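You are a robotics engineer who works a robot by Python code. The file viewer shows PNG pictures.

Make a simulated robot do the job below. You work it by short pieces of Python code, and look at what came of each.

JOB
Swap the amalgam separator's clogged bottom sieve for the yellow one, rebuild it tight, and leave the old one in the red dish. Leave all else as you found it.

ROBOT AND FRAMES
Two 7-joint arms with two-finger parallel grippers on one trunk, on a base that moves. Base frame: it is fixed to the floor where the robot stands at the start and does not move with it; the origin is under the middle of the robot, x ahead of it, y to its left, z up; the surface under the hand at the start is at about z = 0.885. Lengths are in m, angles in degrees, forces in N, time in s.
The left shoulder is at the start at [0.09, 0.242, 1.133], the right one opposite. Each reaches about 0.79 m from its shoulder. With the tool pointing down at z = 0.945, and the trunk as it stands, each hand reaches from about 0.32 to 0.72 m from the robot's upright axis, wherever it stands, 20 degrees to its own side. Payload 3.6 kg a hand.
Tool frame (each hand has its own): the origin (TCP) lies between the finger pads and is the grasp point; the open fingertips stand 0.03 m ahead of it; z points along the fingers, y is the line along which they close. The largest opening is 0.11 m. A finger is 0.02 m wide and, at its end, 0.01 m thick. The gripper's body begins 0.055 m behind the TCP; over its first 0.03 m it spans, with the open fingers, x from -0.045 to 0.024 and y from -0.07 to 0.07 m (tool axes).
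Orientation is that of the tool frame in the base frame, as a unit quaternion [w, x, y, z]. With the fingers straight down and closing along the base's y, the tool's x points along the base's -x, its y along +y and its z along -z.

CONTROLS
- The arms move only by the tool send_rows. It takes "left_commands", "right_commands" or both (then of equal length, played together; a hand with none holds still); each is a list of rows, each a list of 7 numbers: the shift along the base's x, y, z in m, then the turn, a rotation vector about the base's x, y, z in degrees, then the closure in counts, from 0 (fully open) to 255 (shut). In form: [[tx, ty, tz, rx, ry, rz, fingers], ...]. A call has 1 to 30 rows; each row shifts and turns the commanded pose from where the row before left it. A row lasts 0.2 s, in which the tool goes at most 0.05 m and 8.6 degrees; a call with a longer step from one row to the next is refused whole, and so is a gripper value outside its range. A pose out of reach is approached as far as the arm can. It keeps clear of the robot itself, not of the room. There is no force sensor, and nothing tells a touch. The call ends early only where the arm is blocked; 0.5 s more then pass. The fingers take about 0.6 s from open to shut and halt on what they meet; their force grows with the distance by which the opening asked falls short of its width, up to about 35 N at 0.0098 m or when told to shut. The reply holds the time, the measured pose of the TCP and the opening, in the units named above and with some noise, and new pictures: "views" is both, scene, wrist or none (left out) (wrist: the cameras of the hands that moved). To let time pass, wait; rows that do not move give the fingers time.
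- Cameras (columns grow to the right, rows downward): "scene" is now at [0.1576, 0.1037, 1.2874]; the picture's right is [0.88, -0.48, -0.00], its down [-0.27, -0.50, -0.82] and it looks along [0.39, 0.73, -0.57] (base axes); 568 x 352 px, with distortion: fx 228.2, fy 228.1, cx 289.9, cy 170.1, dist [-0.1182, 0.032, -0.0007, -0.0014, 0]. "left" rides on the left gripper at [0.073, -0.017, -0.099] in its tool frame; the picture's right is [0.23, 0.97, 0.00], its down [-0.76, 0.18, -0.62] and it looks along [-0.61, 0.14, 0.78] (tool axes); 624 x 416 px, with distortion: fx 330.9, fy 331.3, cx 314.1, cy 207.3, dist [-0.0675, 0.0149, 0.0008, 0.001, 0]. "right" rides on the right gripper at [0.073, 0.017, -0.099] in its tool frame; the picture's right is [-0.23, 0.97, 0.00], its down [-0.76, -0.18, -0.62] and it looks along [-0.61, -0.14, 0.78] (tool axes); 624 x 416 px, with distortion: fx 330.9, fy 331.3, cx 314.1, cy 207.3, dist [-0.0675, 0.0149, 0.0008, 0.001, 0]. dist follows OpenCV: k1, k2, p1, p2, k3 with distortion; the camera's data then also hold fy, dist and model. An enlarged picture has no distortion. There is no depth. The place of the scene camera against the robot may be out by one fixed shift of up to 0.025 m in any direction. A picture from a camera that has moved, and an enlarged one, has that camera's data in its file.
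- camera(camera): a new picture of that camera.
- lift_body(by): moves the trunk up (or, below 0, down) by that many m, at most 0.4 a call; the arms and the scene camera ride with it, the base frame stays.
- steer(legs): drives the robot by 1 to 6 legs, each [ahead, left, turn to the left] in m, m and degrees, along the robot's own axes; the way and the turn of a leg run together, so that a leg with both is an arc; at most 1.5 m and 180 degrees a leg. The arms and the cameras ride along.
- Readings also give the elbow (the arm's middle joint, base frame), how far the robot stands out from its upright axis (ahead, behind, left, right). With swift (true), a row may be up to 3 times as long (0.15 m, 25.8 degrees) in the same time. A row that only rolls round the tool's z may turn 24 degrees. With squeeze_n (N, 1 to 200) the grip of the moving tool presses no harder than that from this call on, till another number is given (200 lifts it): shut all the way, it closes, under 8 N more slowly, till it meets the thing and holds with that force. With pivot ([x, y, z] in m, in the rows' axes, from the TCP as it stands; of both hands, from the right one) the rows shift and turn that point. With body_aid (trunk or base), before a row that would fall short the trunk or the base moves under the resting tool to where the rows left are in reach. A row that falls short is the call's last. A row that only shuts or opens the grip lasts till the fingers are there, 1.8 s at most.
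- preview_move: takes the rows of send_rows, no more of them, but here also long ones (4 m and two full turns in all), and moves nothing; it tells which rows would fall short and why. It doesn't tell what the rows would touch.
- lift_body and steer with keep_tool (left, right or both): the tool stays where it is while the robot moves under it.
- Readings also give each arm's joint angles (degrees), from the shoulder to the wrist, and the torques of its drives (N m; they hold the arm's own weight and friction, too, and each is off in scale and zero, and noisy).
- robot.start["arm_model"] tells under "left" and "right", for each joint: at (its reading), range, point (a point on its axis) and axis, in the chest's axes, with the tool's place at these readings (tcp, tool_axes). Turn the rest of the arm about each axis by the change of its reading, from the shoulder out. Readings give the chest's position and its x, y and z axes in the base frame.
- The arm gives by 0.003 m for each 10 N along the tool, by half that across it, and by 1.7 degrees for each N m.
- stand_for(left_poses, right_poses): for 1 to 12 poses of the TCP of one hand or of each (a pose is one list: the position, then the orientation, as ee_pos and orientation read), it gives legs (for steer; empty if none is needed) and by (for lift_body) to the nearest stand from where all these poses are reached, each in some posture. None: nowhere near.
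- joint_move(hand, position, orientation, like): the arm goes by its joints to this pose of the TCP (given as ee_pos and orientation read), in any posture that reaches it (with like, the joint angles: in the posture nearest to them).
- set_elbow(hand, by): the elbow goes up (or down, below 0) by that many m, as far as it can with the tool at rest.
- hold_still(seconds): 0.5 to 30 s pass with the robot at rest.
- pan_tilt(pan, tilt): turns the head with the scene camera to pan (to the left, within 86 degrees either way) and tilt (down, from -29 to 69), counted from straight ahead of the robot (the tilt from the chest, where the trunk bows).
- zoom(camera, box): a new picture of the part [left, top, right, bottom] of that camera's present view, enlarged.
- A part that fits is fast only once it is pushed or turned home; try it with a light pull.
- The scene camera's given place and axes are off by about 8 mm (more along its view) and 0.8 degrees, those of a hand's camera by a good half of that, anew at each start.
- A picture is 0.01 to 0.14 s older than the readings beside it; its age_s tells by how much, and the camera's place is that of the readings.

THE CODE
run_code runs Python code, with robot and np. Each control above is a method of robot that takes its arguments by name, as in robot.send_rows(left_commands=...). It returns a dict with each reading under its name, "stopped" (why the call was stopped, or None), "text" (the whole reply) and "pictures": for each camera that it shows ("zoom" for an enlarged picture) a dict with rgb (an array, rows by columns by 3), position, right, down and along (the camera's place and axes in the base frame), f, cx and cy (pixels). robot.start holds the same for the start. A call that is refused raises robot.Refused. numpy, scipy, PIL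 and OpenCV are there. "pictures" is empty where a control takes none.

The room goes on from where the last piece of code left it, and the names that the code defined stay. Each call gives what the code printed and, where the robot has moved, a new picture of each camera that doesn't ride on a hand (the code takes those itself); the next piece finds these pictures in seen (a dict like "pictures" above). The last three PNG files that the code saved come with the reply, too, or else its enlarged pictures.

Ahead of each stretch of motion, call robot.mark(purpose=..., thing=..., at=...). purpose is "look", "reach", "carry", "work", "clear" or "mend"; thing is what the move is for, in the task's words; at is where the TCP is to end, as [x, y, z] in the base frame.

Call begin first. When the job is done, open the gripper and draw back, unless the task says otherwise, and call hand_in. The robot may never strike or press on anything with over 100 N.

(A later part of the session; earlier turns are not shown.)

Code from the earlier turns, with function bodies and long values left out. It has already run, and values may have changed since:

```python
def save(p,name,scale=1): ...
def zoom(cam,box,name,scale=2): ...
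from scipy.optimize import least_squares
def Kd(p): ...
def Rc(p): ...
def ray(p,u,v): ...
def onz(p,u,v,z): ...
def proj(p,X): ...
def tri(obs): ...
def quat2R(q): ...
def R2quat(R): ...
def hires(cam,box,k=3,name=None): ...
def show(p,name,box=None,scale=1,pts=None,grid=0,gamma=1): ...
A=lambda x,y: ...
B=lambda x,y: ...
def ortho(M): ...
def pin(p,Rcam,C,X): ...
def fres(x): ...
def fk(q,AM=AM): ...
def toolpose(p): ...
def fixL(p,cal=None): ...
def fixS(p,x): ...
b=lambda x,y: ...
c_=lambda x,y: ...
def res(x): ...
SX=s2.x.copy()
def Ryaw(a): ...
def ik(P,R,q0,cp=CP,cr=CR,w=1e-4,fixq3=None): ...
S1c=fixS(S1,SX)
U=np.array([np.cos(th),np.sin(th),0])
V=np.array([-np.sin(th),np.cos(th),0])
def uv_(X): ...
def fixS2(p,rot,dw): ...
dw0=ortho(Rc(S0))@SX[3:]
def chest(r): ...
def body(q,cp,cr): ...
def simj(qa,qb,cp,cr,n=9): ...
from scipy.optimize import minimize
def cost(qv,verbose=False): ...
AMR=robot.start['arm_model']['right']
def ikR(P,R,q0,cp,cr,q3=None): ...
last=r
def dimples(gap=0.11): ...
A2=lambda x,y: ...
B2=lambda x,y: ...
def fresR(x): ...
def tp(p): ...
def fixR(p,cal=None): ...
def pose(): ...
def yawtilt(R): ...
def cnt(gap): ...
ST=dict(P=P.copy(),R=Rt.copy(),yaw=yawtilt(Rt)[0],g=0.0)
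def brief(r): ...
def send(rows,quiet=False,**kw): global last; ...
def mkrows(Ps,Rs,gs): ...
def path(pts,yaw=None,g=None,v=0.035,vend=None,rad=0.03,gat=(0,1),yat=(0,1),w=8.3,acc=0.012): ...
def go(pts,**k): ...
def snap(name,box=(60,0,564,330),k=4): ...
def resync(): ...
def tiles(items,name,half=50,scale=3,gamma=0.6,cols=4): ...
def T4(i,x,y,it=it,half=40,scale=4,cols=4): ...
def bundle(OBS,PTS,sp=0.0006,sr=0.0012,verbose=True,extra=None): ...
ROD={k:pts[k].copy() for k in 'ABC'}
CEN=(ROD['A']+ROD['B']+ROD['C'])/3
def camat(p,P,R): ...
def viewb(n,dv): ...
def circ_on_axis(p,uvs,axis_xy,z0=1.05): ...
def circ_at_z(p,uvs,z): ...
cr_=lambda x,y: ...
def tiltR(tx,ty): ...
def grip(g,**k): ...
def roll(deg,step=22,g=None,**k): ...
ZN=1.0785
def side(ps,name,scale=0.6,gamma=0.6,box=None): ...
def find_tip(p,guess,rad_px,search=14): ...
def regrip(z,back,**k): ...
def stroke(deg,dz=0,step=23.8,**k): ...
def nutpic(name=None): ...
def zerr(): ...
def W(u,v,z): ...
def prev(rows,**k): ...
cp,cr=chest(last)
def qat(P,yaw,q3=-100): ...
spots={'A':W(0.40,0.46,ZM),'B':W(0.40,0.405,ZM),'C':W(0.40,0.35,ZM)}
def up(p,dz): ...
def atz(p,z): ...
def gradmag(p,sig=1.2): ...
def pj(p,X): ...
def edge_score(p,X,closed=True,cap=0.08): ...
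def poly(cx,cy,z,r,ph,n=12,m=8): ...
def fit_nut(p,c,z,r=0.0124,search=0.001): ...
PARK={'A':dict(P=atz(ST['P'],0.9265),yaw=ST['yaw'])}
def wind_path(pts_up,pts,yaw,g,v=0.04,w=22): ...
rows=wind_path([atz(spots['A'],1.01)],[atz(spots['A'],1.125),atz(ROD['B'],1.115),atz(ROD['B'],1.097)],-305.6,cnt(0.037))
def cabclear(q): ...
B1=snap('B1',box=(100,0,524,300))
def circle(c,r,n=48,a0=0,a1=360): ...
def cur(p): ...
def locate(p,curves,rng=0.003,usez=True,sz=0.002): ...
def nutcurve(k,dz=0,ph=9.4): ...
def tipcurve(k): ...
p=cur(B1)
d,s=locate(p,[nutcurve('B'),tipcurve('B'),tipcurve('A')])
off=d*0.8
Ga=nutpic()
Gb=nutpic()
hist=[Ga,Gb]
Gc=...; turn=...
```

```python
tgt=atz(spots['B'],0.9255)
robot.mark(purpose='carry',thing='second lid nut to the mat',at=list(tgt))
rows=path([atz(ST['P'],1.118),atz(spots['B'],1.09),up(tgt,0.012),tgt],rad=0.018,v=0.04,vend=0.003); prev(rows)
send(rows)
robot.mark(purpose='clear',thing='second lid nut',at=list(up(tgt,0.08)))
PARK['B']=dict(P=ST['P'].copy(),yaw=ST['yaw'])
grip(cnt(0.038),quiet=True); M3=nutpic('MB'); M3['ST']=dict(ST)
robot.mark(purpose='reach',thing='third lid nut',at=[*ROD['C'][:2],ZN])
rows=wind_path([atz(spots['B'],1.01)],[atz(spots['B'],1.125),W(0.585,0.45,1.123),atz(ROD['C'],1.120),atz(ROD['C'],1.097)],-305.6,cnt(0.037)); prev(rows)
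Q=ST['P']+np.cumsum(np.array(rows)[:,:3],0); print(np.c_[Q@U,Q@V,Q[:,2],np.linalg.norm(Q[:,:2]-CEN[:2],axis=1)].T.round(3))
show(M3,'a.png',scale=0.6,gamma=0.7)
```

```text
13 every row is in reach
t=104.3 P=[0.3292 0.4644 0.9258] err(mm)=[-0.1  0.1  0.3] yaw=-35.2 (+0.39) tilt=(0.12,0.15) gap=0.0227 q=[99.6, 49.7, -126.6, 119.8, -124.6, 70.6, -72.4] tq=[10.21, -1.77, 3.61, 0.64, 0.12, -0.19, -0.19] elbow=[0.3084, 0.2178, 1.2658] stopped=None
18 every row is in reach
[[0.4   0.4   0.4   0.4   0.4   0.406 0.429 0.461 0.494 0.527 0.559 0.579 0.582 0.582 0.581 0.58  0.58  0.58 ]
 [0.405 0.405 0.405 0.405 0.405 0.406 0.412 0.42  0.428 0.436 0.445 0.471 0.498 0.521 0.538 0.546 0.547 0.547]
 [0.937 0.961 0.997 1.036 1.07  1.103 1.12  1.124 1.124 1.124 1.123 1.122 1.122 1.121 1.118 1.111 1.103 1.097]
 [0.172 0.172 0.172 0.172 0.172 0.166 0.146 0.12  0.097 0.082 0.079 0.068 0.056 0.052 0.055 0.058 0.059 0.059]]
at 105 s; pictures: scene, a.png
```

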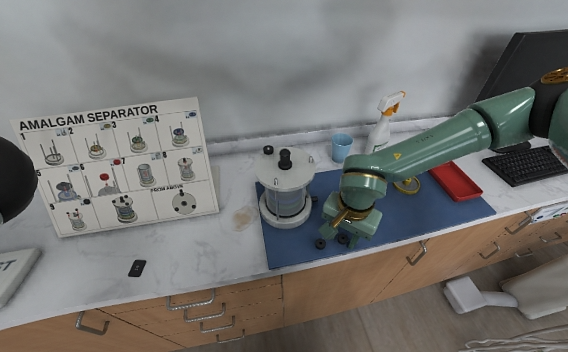

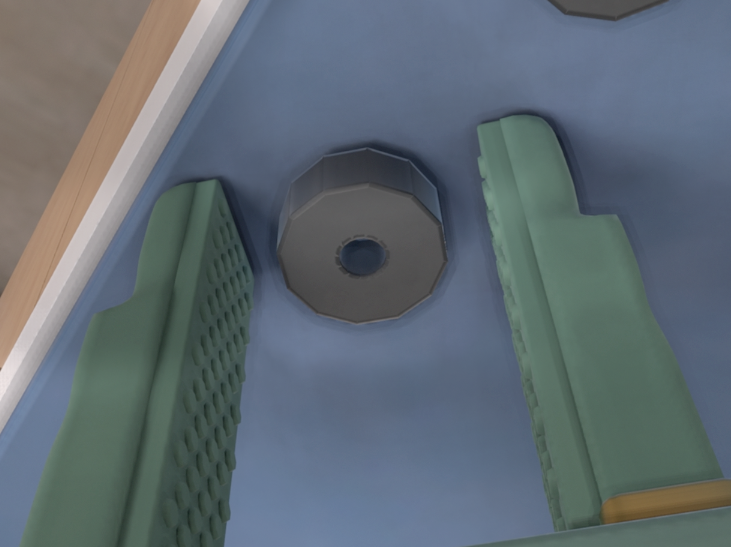

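```python
rows=wind_path([atz(spots['B'],1.01)],[atz(spots['B'],1.125),W(0.585,0.45,1.123),atz(ROD['C'],1.120),atz(ROD['C'],1.097)],-309,cnt(0.037))
send(rows,swift=True)
C1=snap('C1',box=(100,0,624,300)); p=cur(C1); d,s=locate(p,[nutcurve('C'),tipcurve('C'),tipcurve('B')]); print('tool true - cmd',-d*1000,s)
show(p,'a.png',scale=0.75,gamma=0.7,pts=pj(p,np.vstack([nutcurve('C')[::2],tipcurve('B')[::3],tipcurve('A')[::3],tipcurve('C')[::3]])+d))
```

```text
t=109.1 P=[0.4844 0.6327 1.096 ] err(mm)=[ 0.2 -1.1 -1. ] yaw=-308.9 (+0.09) tilt=(-0.02,0.09) gap=0.038 q=[100.9, 19.5, -96.1, 67.3, -117.3, 107.0, 160.9] tq=[18.26, -0.75, 5.41, -0.79, 0.09, -0.07, -0.18] elbow=[0.3404, 0.383, 1.2907] stopped=None
tool true - cmd [-0.3051  0.0949 -1.067 ] 0.16985500397246037
at 109 s; pictures: scene, a.png
```

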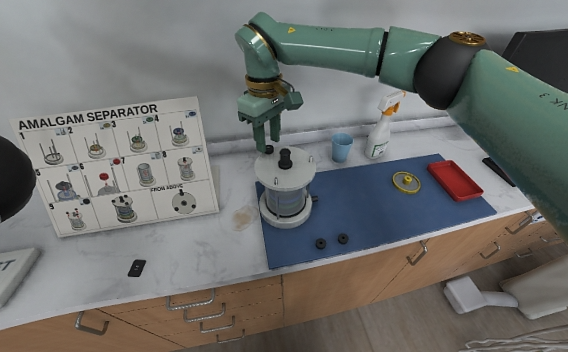

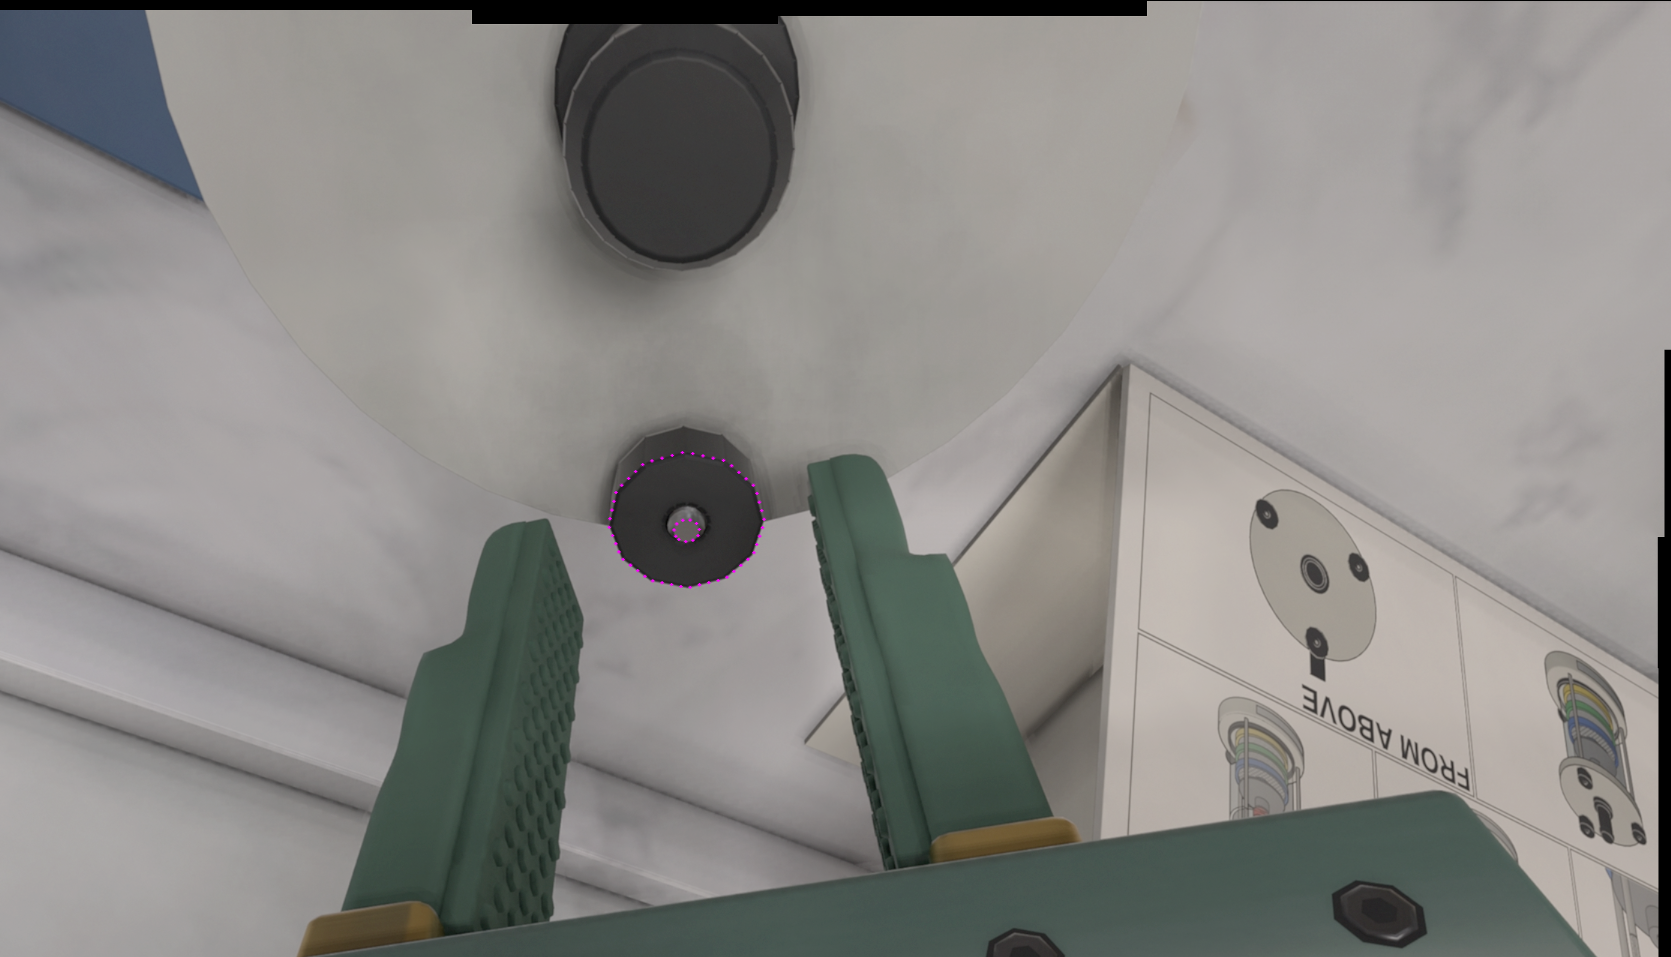

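```python
off=d*0.7
go([atz(ROD['C'],ZN)+off],v=0.012,acc=0.008,quiet=True); grip(255)
robot.mark(purpose='work',thing='unscrew the third lid nut',at=[*ROD['C'][:2],ZN+0.004])
Ga=nutpic(); print(find_tip(Ga,(599,415),(23.5,19.5)))
def unscrew_rest(z0,full=330,first=True):
    turn=0
    stroke(full); turn+=full
    for k in range(3):
        if last['stopped']: return None
        regrip(z0+turn/360*0.001,-full,quiet=True); stroke(full,quiet=True); turn+=full
    rest=1475-turn
    regrip(z0+turn/360*0.001,-rest,quiet=True); stroke(rest,dz=0.003); return 1475
unscrew_rest(ZN+off[2])
Gc=nutpic(); t=find_tip(Gc,(599,392),(23.5,19.5)); print(t,zerr())
side([Ga,Gc],'a.png',scale=1.3,box=[430,200,770,540])
```

```text
t=110.7 P=[0.4843 0.6326 1.0779] err(mm)=[-0.1 -1.1 -1.3] yaw=-308.7 (+0.34) tilt=(-0.10,0.17) gap=0.0238 q=[98.8, 19.5, -96.1, 67.5, -117.9, 105.1, 161.7] tq=[18.13, -1.0, 5.42, -0.7, 0.32, 0.03, -0.26] elbow=[0.343, 0.381, 1.2802] stopped=None
(np.float32(1.8779912), np.float64(603.5), np.float64(429.0))
t=114.1 P=[0.4848 0.6326 1.0783] err(mm)=[ 0.4 -1.1 -1. ] yaw=21.2 (+0.20) tilt=(-0.25,0.02) gap=0.0238 q=[108.6, 16.7, -114.5, 66.9, -96.7, 92.1, -165.1] tq=[17.71, -0.82, 4.43, -2.16, -0.12, -0.27, -0.15] elbow=[0.337, 0.3912, 1.325] stopped=None
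t=141.6 P=[0.4854 0.6333 1.0846] err(mm)=[ 1.  -0.4 -1.4] yaw=21.3 (+0.28) tilt=(0.18,0.13) gap=0.0223 q=[109.7, 16.7, -115.2, 67.4, -95.9, 91.7, -164.8] tq=[18.28, -1.37, 4.43, -2.42, 0.1, 0.11, -0.19] elbow=[0.3343, 0.3913, 1.3297] stopped=None
(np.float32(1.2738271), np.float64(598.0), np.float64(392.5)) -0.9864350413257839
at 142 s; pictures: scene, a.png
```

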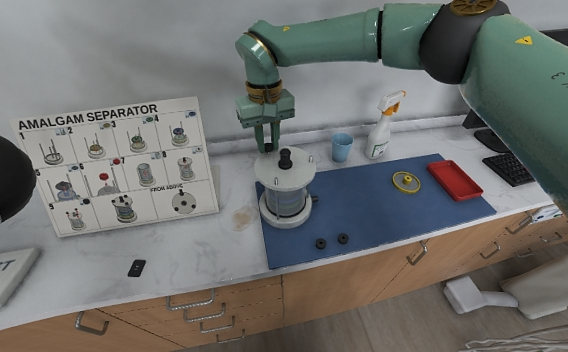

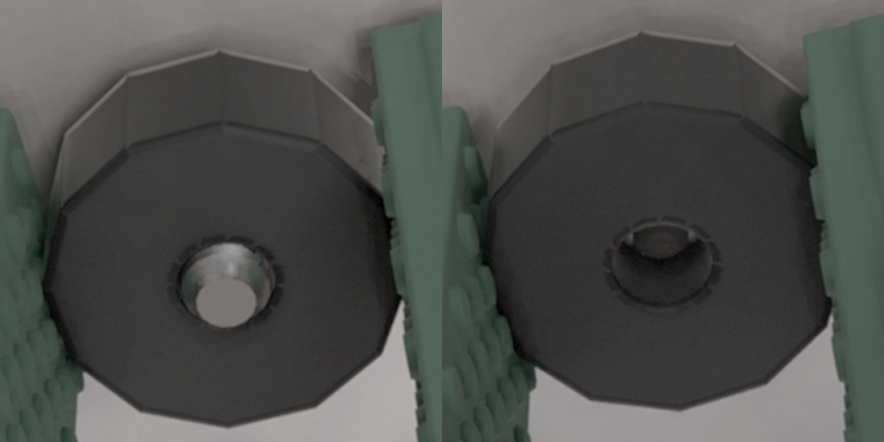

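```python
tgt=atz(spots['C'],0.926)
robot.mark(purpose='carry',thing='third lid nut to the mat',at=list(tgt))
send(path([atz(ST['P'],1.10)],v=0.012,acc=0.008)[:0] or path([atz(ST['P'],1.128),W(0.575,0.44,1.125),atz(spots['C'],1.02),up(tgt,0.012),tgt],rad=0.03,v=0.04,vend=0.003,yaw=-30,yat=(0.2,0.8)))
robot.mark(purpose='clear',thing='third lid nut',at=list(up(tgt,0.08)))
PARK['C']=dict(P=ST['P'].copy(),yaw=ST['yaw'])
grip(cnt(0.038),quiet=True); M3=nutpic('MC'); M3['ST']=dict(ST)
YC=-80.6
robot.mark(purpose='reach',thing='separator lid by its spout',at=[*CEN[:2],1.085])
go([atz(spots['C'],1.0),W(0.44,0.39,1.135),atz(CEN,1.135),atz(CEN,1.122)],yaw=YC,yat=(0.2,0.9),g=cnt(0.045),gat=(0.3,0.8),rad=0.05,v=0.045)
D1=snap('D1',box=(40,0,584,300)); p=cur(D1); d,s=locate(p,[tipcurve('C'),tipcurve('A')]); print('tool true - cmd',-d*1000,s)
show(p,'a.png',scale=0.65,gamma=0.7,pts=pj(p,np.vstack([tipcurve('B')[::3],tipcurve('A')[::3],tipcurve('C')[::3],circle(atz(CEN,1.0847),0.01)])+d))
show(M3,'b.png',scale=0.5,gamma=0.7)
```

```text
t=145.1 P=[0.3371 0.4087 0.9263] err(mm)=[-1.1 -1.3  0.3] yaw=-29.8 (+0.18) tilt=(-0.11,0.21) gap=0.0223 q=[98.6, 61.1, -124.8, 121.1, -126.2, 73.2, -88.6] tq=[9.44, -1.95, 3.67, 0.51, 0.06, -0.14, -0.24] elbow=[0.2782, 0.1645, 1.2591] stopped=None
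t=148.8 P=[0.4388 0.5962 1.1202] err(mm)=[-0.2 -0.5 -1.8] yaw=-80.3 (+0.26) tilt=(-0.19,-0.07) gap=0.0441 q=[112.6, 28.4, -107.0, 86.9, -104.5, 99.6, -56.5] tq=[16.77, -0.93, 5.53, -1.68, 0.11, -0.07, -0.22] elbow=[0.3331, 0.3294, 1.3385] stopped=None
tool true - cmd [-0.983  -0.8638 -0.8275] 0.2430344255938686
at 149 s; pictures: scene, a.png, b.png
```

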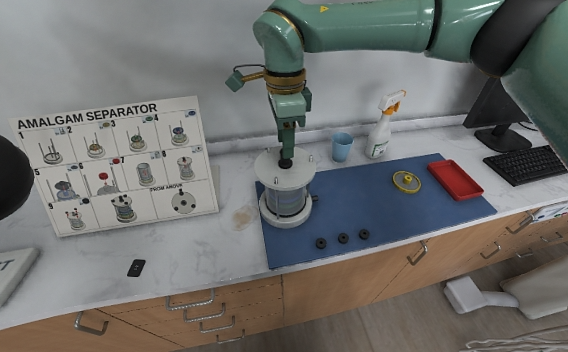

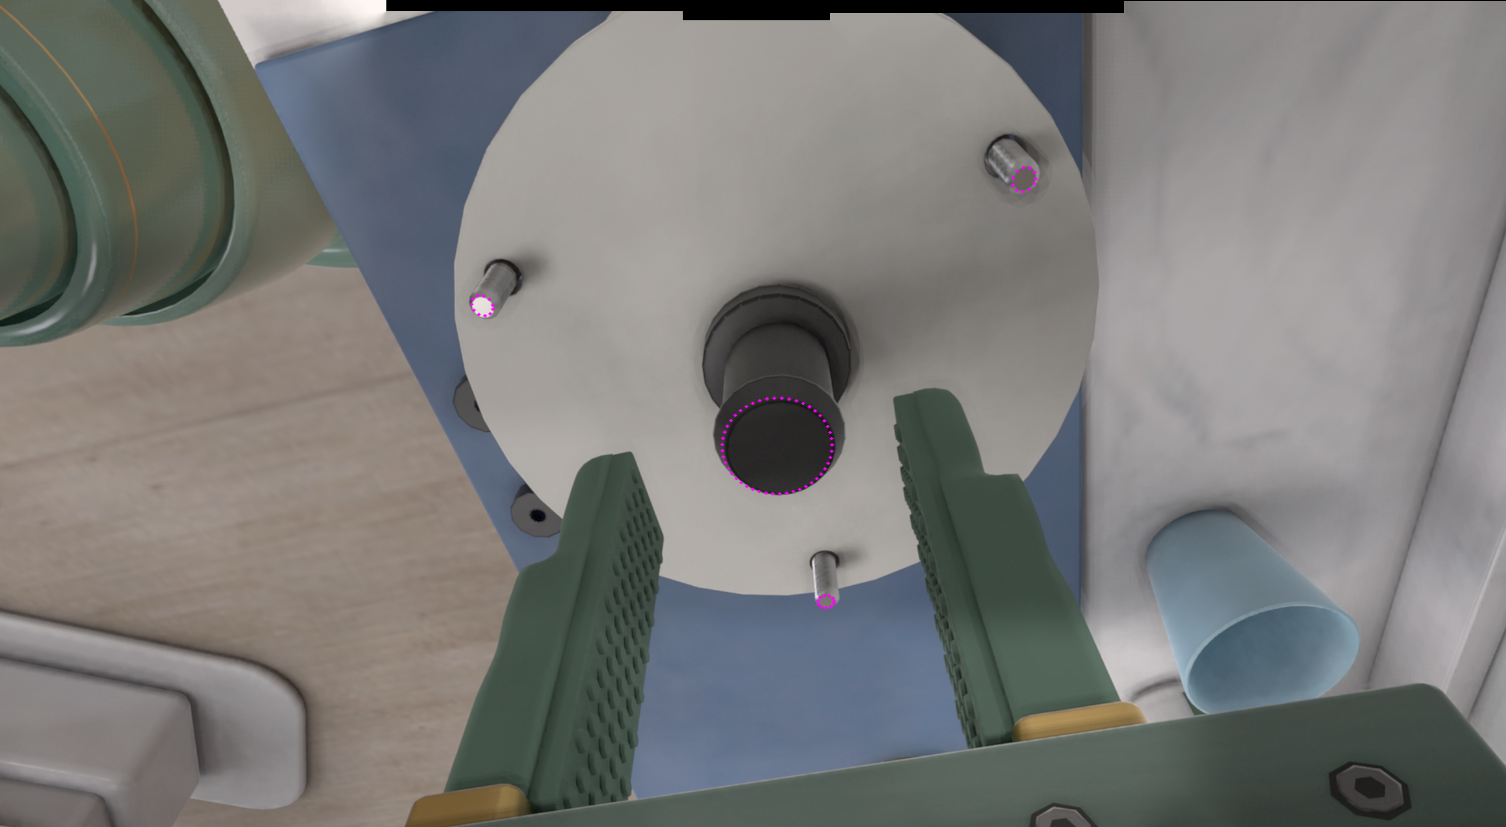

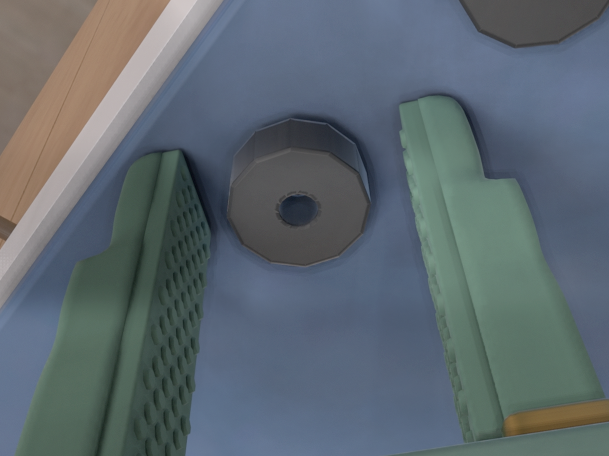

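```python
off=d*0.8; ZL=1.084
go([atz(CEN,ZL)+off],v=0.015,acc=0.008,g=cnt(0.036),quiet=True); grip(255)
D2=snap('D2',box=(40,0,584,300)); D2['ST']=dict(ST)
robot.mark(purpose='carry',thing='separator lid to the mat',at=list(W(0.56,0.325,0.94)))
go([atz(ST['P'],1.125)],v=0.012,acc=0.006)
D3=snap('D3',box=(40,0,584,300)); D3['ST']=dict(ST)
side([D2,D3],'a.png',scale=0.42,gamma=0.7)
S7=hires('scene',[245,120,335,235],6,'S7'); show(S7,'b.png',scale=1.7,grid=50,gamma=0.7)
```

```text
t=150.5 P=[0.4387 0.598  1.0832] err(mm)=[-1.   0.7 -1.5] yaw=-80.3 (+0.29) tilt=(0.09,-0.22) gap=0.0242 q=[108.6, 28.2, -107.7, 87.3, -106.4, 95.6, -53.8] tq=[16.75, -1.46, 5.83, -1.89, 0.08, -0.11, -0.22] elbow=[0.3361, 0.3308, 1.3183] stopped=None
t=151.9 P=[0.4402 0.597  1.1244] err(mm)=[ 0.5 -0.3 -0.6] yaw=-80.4 (+0.23) tilt=(0.20,-0.21) gap=0.0242 q=[113.0, 28.0, -107.1, 86.5, -104.6, 99.9, -56.7] tq=[17.85, -1.75, 6.07, -1.89, 0.12, -0.01, -0.19] elbow=[0.3299, 0.3302, 1.339] stopped=None
at 152 s; pictures: scene, a.png, b.png
```

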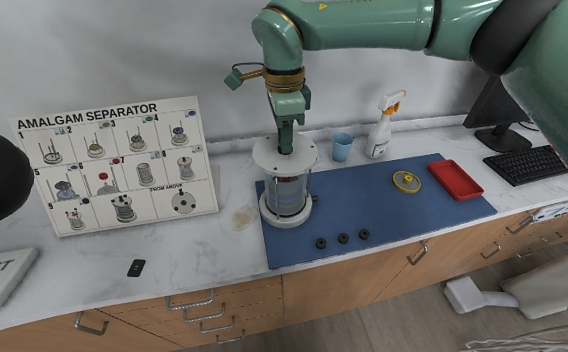

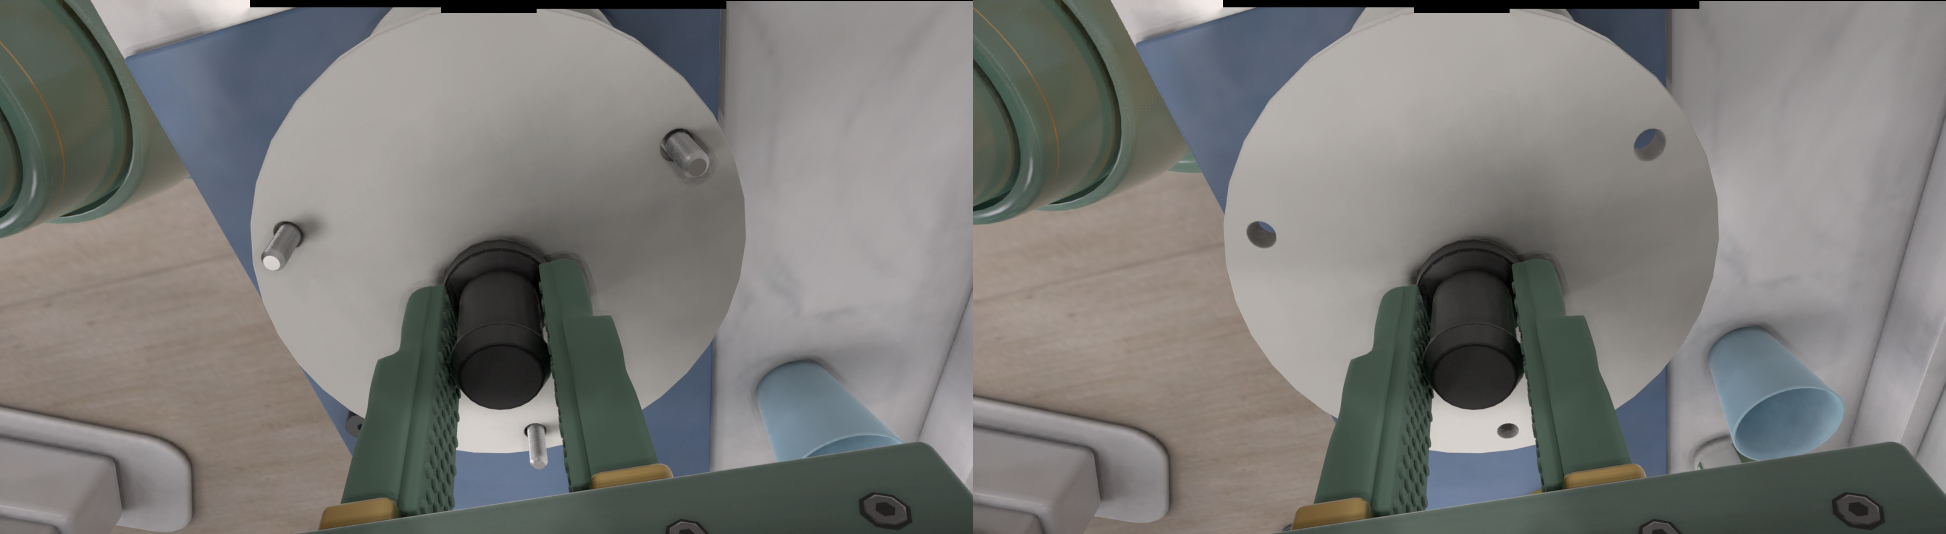

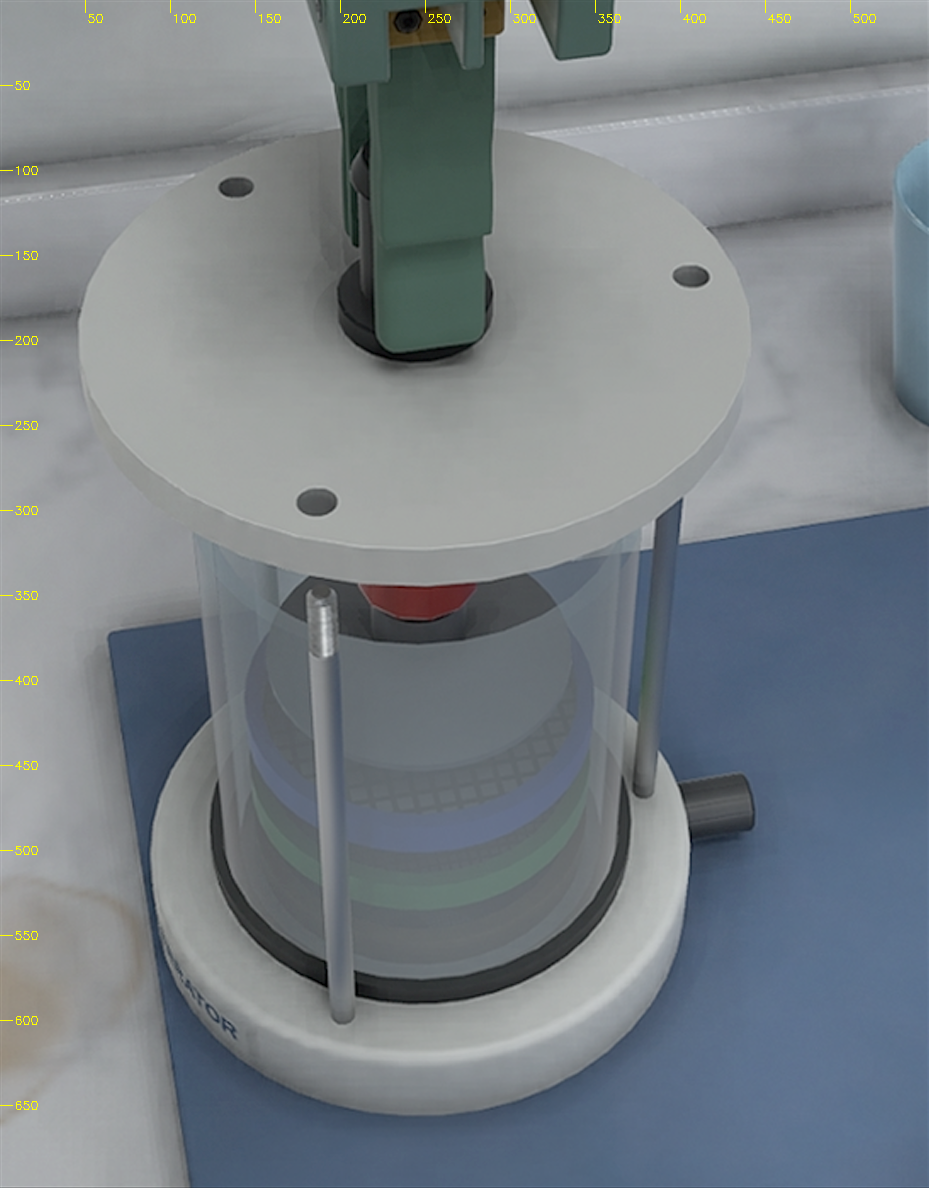

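```python
sp=W(0.56,0.315,0); spots['lid']=sp
rows=path([atz(sp,1.125),atz(sp,0.9485)],rad=0.05,v=0.04,vend=0.004); prev(rows); send(rows)
E1=snap('E1',box=(40,0,584,300),k=3); E1['ST']=dict(ST); print(zerr())
show(E1,'a.png',scale=0.6,gamma=0.7)
S8=hires('scene',[245,120,420,260],5,'S8'); show(S8,'b.png',scale=1.3,grid=50,gamma=0.7)
```

```text
14 every row is in reach
t=155.0 P=[0.5021 0.4012 0.9461] err(mm)=[ 0.3 -0.2 -2.4] yaw=-80.3 (+0.30) tilt=(0.13,0.00) gap=0.0242 q=[94.5, 49.8, -114.1, 81.9, -108.6, 77.7, -71.6] tq=[16.43, -0.42, 5.73, -0.54, 0.08, -0.07, -0.18] elbow=[0.3077, 0.2132, 1.2507] stopped=None
-2.204892198801822
at 155 s; pictures: scene, a.png, b.png
```

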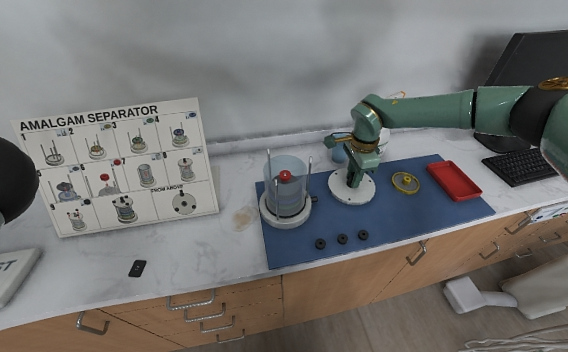

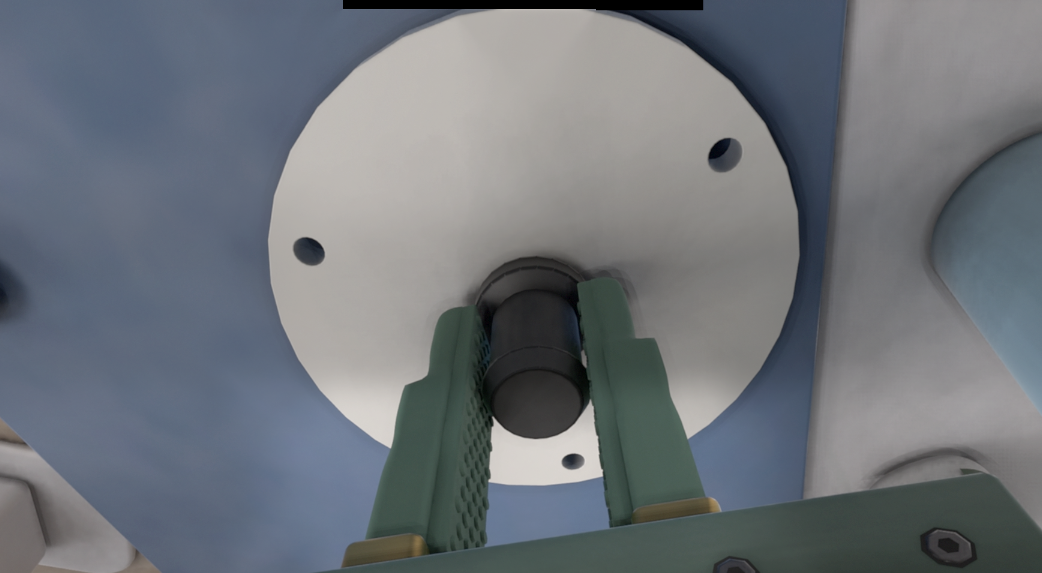

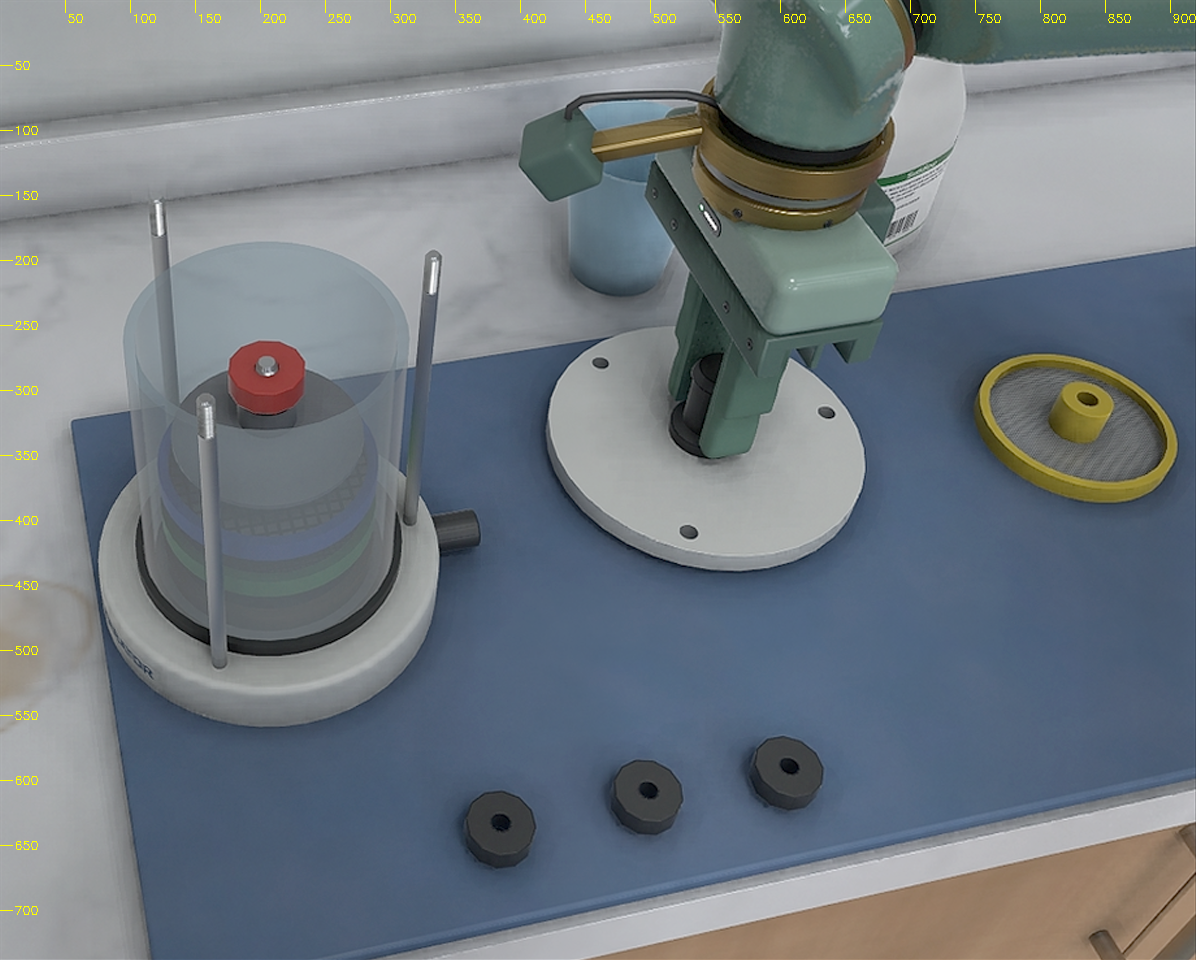

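```python
for k in range(2):
    send([[0,0,-0.003,0,0,0,255]]*(2 if k==0 else 1)); print(zerr())
    if last['right_joint torques'][0]<14.8: break
E2=snap('E2',box=(40,0,584,300),k=3); E2['ST']=dict(ST); side([E1,E2],'a.png',scale=0.55,gamma=0.7)
```

```text
t=155.9 P=[0.5028 0.4023 0.941 ] err(mm)=[ 1.1  1.  -1.5] yaw=-80.3 (+0.26) tilt=(0.07,-0.09) gap=0.0242 q=[93.8, 49.5, -114.1, 81.2, -108.5, 77.1, -71.7] tq=[14.54, -1.22, 4.68, -0.81, 0.14, 0.2, -0.13] elbow=[0.3113, 0.2181, 1.2522] stopped=None
-0.7924087400303925
at 156 s; pictures: scene, a.png
```

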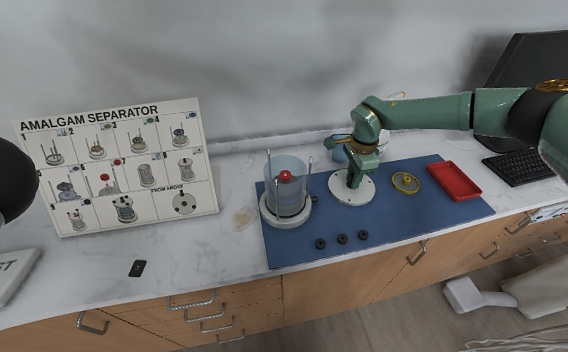

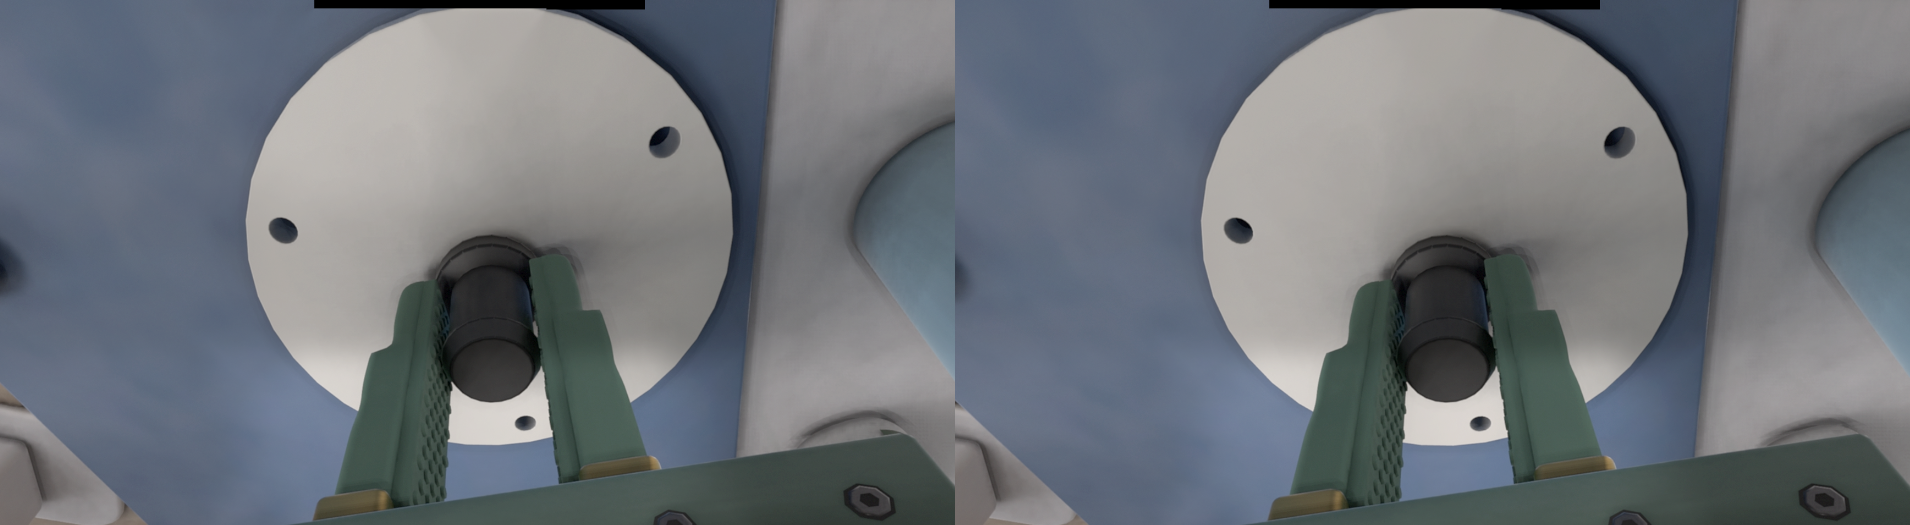

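```python
PARK['lid']=dict(P=ST['P'].copy(),yaw=ST['yaw'])
robot.mark(purpose='clear',thing='separator lid',at=list(up(ST['P'],0.08)))
grip(cnt(0.05),quiet=True); E3=snap('E3',box=(40,0,584,300),k=3); E3['ST']=dict(ST)
def pnpS(p,known,sig=0.7):
    def mk(x): return fixS2(p,x[:3],x[3:6])
    def f(x): return np.r_[np.ravel([(pj(mk(x),np.array(X))[0]-uv)/sig for X,uv in known]),(x[:3]-SX[:3])/0.004,(x[3:]-dw0)/0.015]
    s=least_squares(f,np.r_[SX[:3],dw0],x_scale=0.001); print('pnp',np.degrees(s.x[:3]),s.x[3:]*1000,np.round(s.fun[:-6]*sig,1)); return mk(s.x),s.x
k13=lambda x,y:np.array([x,y])/1.3
S8c,SX8=pnpS(S8,[(ROD['C'],k13(157,202)),(ROD['A'],k13(205,399)),(ROD['B'],k13(433,256)),(atz(ROD['A'],0.918),k13(220,664)),(atz(ROD['B'],0.918),k13(410,521)),(atz(spots['A'],0.9065),k13(500,823)),(atz(spots['B'],0.9065),k13(648,790)),(atz(spots['C'],0.9065),k13(790,766))])
def z_on_axis(p,uv,c):
    o,d=ray(p,*uv); t=((np.array(c[:2])-o[:2])@d[:2])/(d[:2]@d[:2]); X=o+d*t; return X[2],np.linalg.norm(X[:2]-c[:2])
print('centre rod tip',z_on_axis(S8c,k13(267,364),CEN))
print('tube top',circ_on_axis(S8c,[k13(*q) for q in [(124,335),(409,335),(266,241),(165,268),(368,268)]],CEN[:2],1.035))
print('red nut',circ_on_axis(S8c,[k13(*q) for q in [(229,368),(305,368),(267,341),(267,394)]],CEN[:2],1.02))
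print('gasket',circ_on_axis(S8c,[k13(*q) for q in [(136,555),(401,548),(268,656),(180,630),(360,625)]],CEN[:2],0.92))
print('yellow',onz(S8c,*k13(1087,399),0.9164),onz(S8c,*k13(1087,399),0.919))
show(S8c,'a.png',box=[60,140,380,580],scale=3,grid=50,gamma=0.8,pts=pj(S8c,np.vstack([circle(atz(CEN,1.0355),0.047),circle(atz(CEN,0.922),0.047)])))
```

```text
pnp [ 0.2899 -0.3178 -0.5483] [ 4.0857 25.4535 -8.9882] [ 0.5 -1.4 -0.1  0.1 -0.7  0.7  0.2 -1.  -0.6  1.   1.4 -0.4 -0.2  2.3 -0.6 -1.2]
centre rod tip (np.float64(1.0215787217482055), np.float64(0.00012497779494285906))
tube top (array([1.0374, 0.0498]), array([-0.31,  0.04, -0.6 ,  0.63,  0.25]))
red nut (array([1.0201, 0.0135]), array([-0.04,  0.19, -0.07, -0.08]))
gasket (array([0.9192, 0.0534]), array([ 0.4 , -0.36,  0.12,  0.34, -0.51]))
yellow [0.506  0.2282 0.9164] [0.5036 0.2303 0.919 ]
at 157 s; pictures: scene, a.png
```

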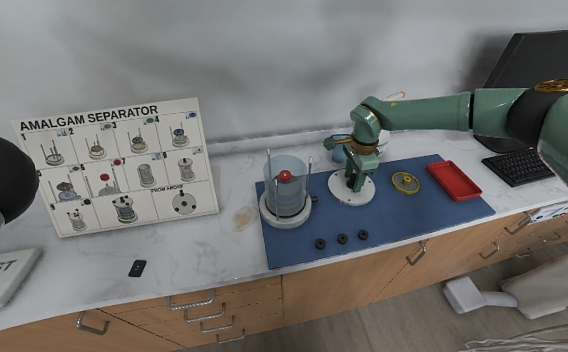

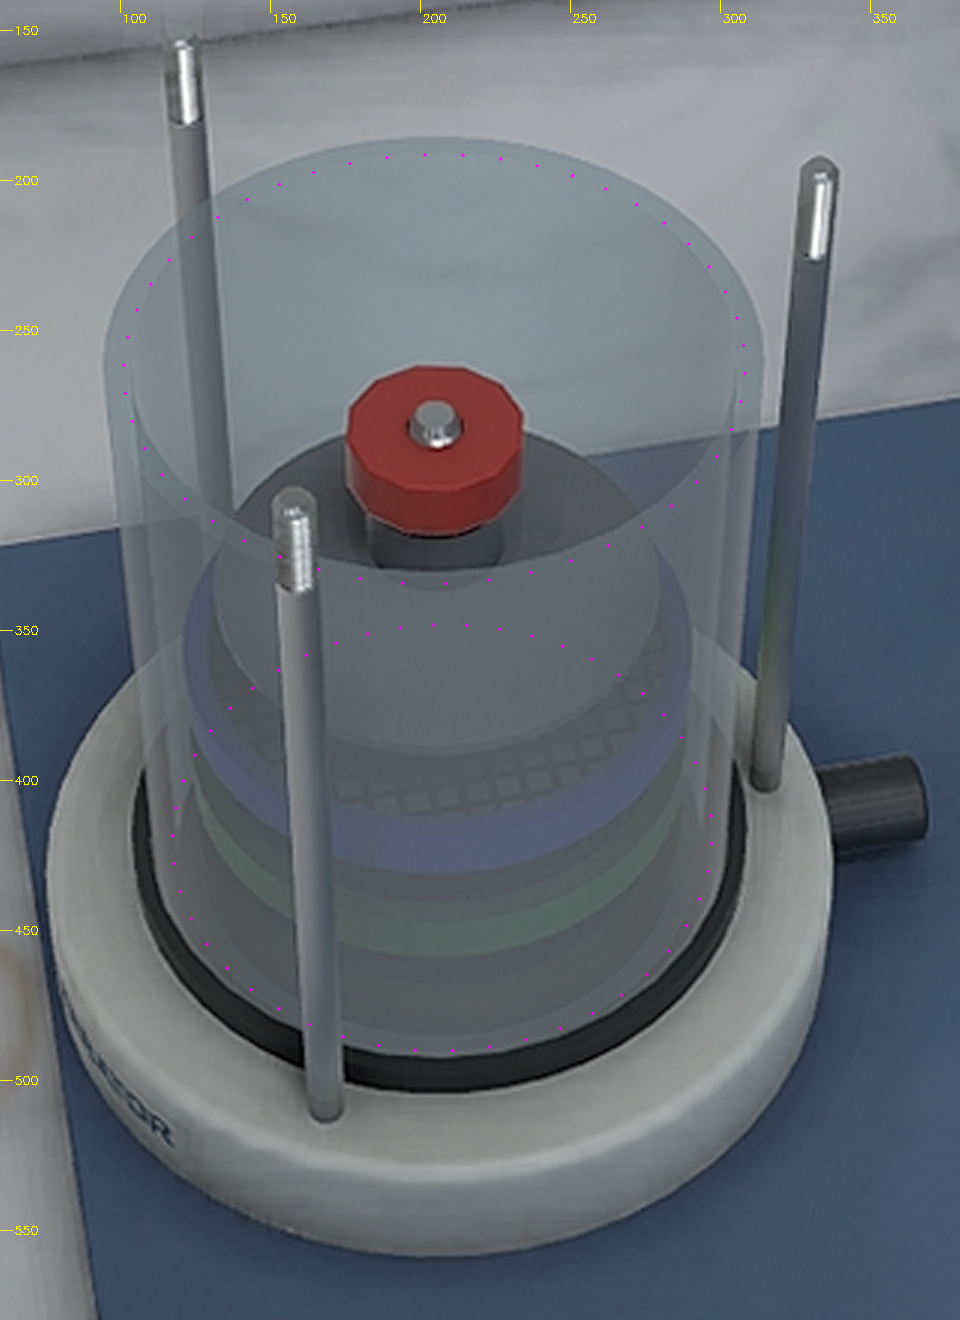

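```python
ZT=1.012
robot.mark(purpose='reach',thing='clear tube of the separator',at=[*CEN[:2],ZT])
go([atz(ST['P'],1.03),W(0.545,0.39,1.105),atz(CEN,1.103),atz(CEN,1.075)],g=0,gat=(0.15,0.6),rad=0.04,v=0.045)
T1=snap('T1',box=(40,0,584,300)); T1['ST']=dict(ST); p=cur(T1); d,s=locate(p,[tipcurve('C'),tipcurve('A'),tipcurve('B')]); print('tool true - cmd',-d*1000,s)
show(p,'a.png',scale=0.7,gamma=0.7,grid=100,pts=pj(p,np.vstack([tipcurve('B')[::3],tipcurve('A')[::3],tipcurve('C')[::3],circle(atz(CEN,1.0355),0.05,90),circle(atz(CEN,1.0225),0.002,12)])+d))
```

```text
t=159.3 P=[0.4392 0.5969 1.0729] err(mm)=[ 0.2  0.3 -2.1] yaw=-80.2 (+0.36) tilt=(0.04,-0.02) gap=0.1081 q=[107.3, 28.2, -108.7, 87.5, -106.3, 93.2, -52.7] tq=[16.89, -1.05, 5.61, -1.32, 0.09, -0.06, -0.17] elbow=[0.3354, 0.3303, 1.3192] stopped=None
tool true - cmd [-1.0103 -0.0936 -1.3358] 0.21373675111616108
at 159 s; pictures: scene, a.png
```

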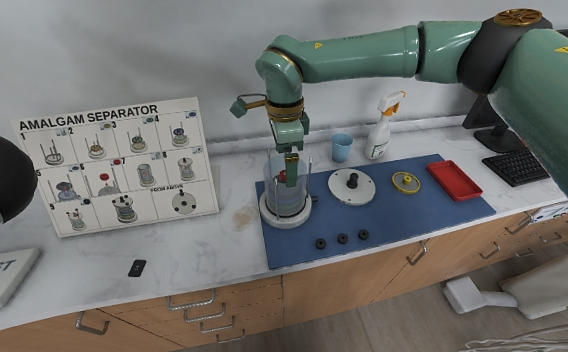

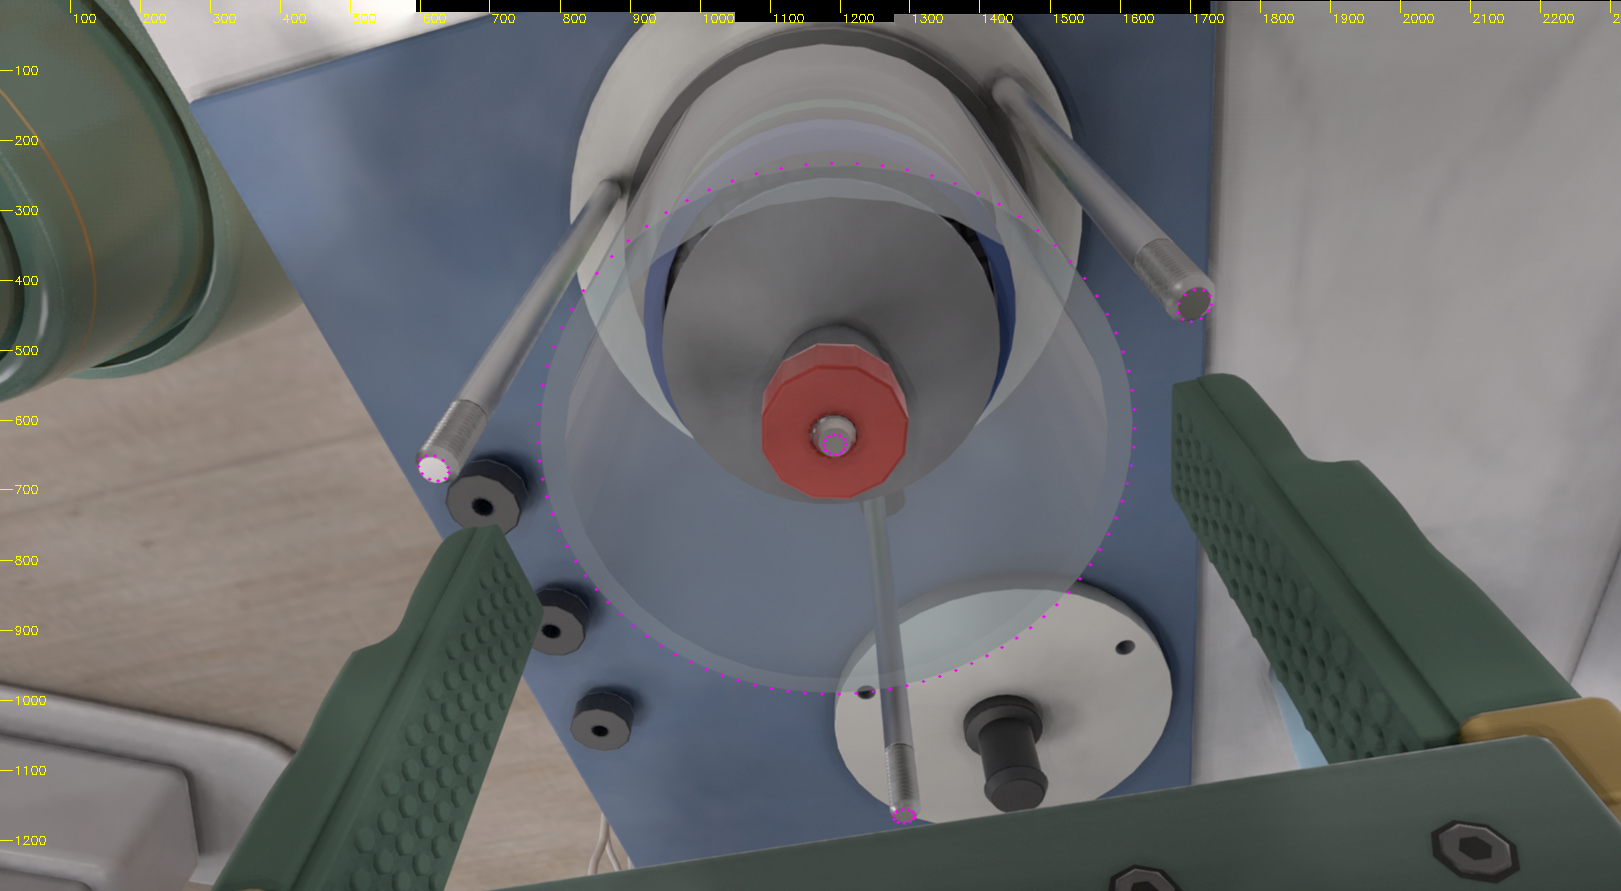

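```python
o,dd=ray(S1c,755,12); w=np.array([0.386,0.4515]); t=((w-o[:2])@dd[:2])/(dd[:2]@dd[:2]); print('wrist top above TCP',(o+dd*t)[2]-1.2086)
off=d*0.9
go([atz(CEN,ZT)+off],v=0.025,acc=0.01,quiet=True); grip(255,squeeze_n=22)
T2=snap('T2',box=(40,0,584,300),k=3); T2['ST']=dict(ST)
robot.mark(purpose='carry',thing='clear tube to the counter beside the mat',at=list(W(0.45,0.69,0.98)))
go([up(ST['P'],0.02)],v=0.008,acc=0.004)
T3=snap('T3',box=(40,0,584,300),k=3); T3['ST']=dict(ST); side([T2,T3],'a.png',scale=0.55,gamma=0.7)
S9=hires('scene',[245,130,335,235],6,'S9'); show(S9,'b.png',scale=1.7,grid=50,gamma=0.7)
```

```text
wrist top above TCP 0.23546071411574032
t=161.5 P=[0.4393 0.5956 1.0118] err(mm)=[-0.6 -1.1 -1.4] yaw=-80.2 (+0.35) tilt=(0.09,-0.07) gap=0.0998 q=[100.4, 27.4, -109.9, 85.9, -109.1, 87.0, -49.7] tq=[16.57, -1.23, 5.06, -0.31, 0.27, -0.02, -0.16] elbow=[0.3407, 0.3343, 1.2835] stopped=None
t=162.8 P=[0.4405 0.5966 1.0317] err(mm)=[ 0.6 -0.2 -1.5] yaw=-80.3 (+0.29) tilt=(0.15,-0.12) gap=0.0998 q=[102.6, 27.6, -109.5, 86.5, -108.2, 89.0, -50.7] tq=[17.68, -0.97, 6.01, -1.44, 0.18, 0.03, -0.23] elbow=[0.3364, 0.3378, 1.2943] stopped=None
at 163 s; pictures: scene, a.png, b.png
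```

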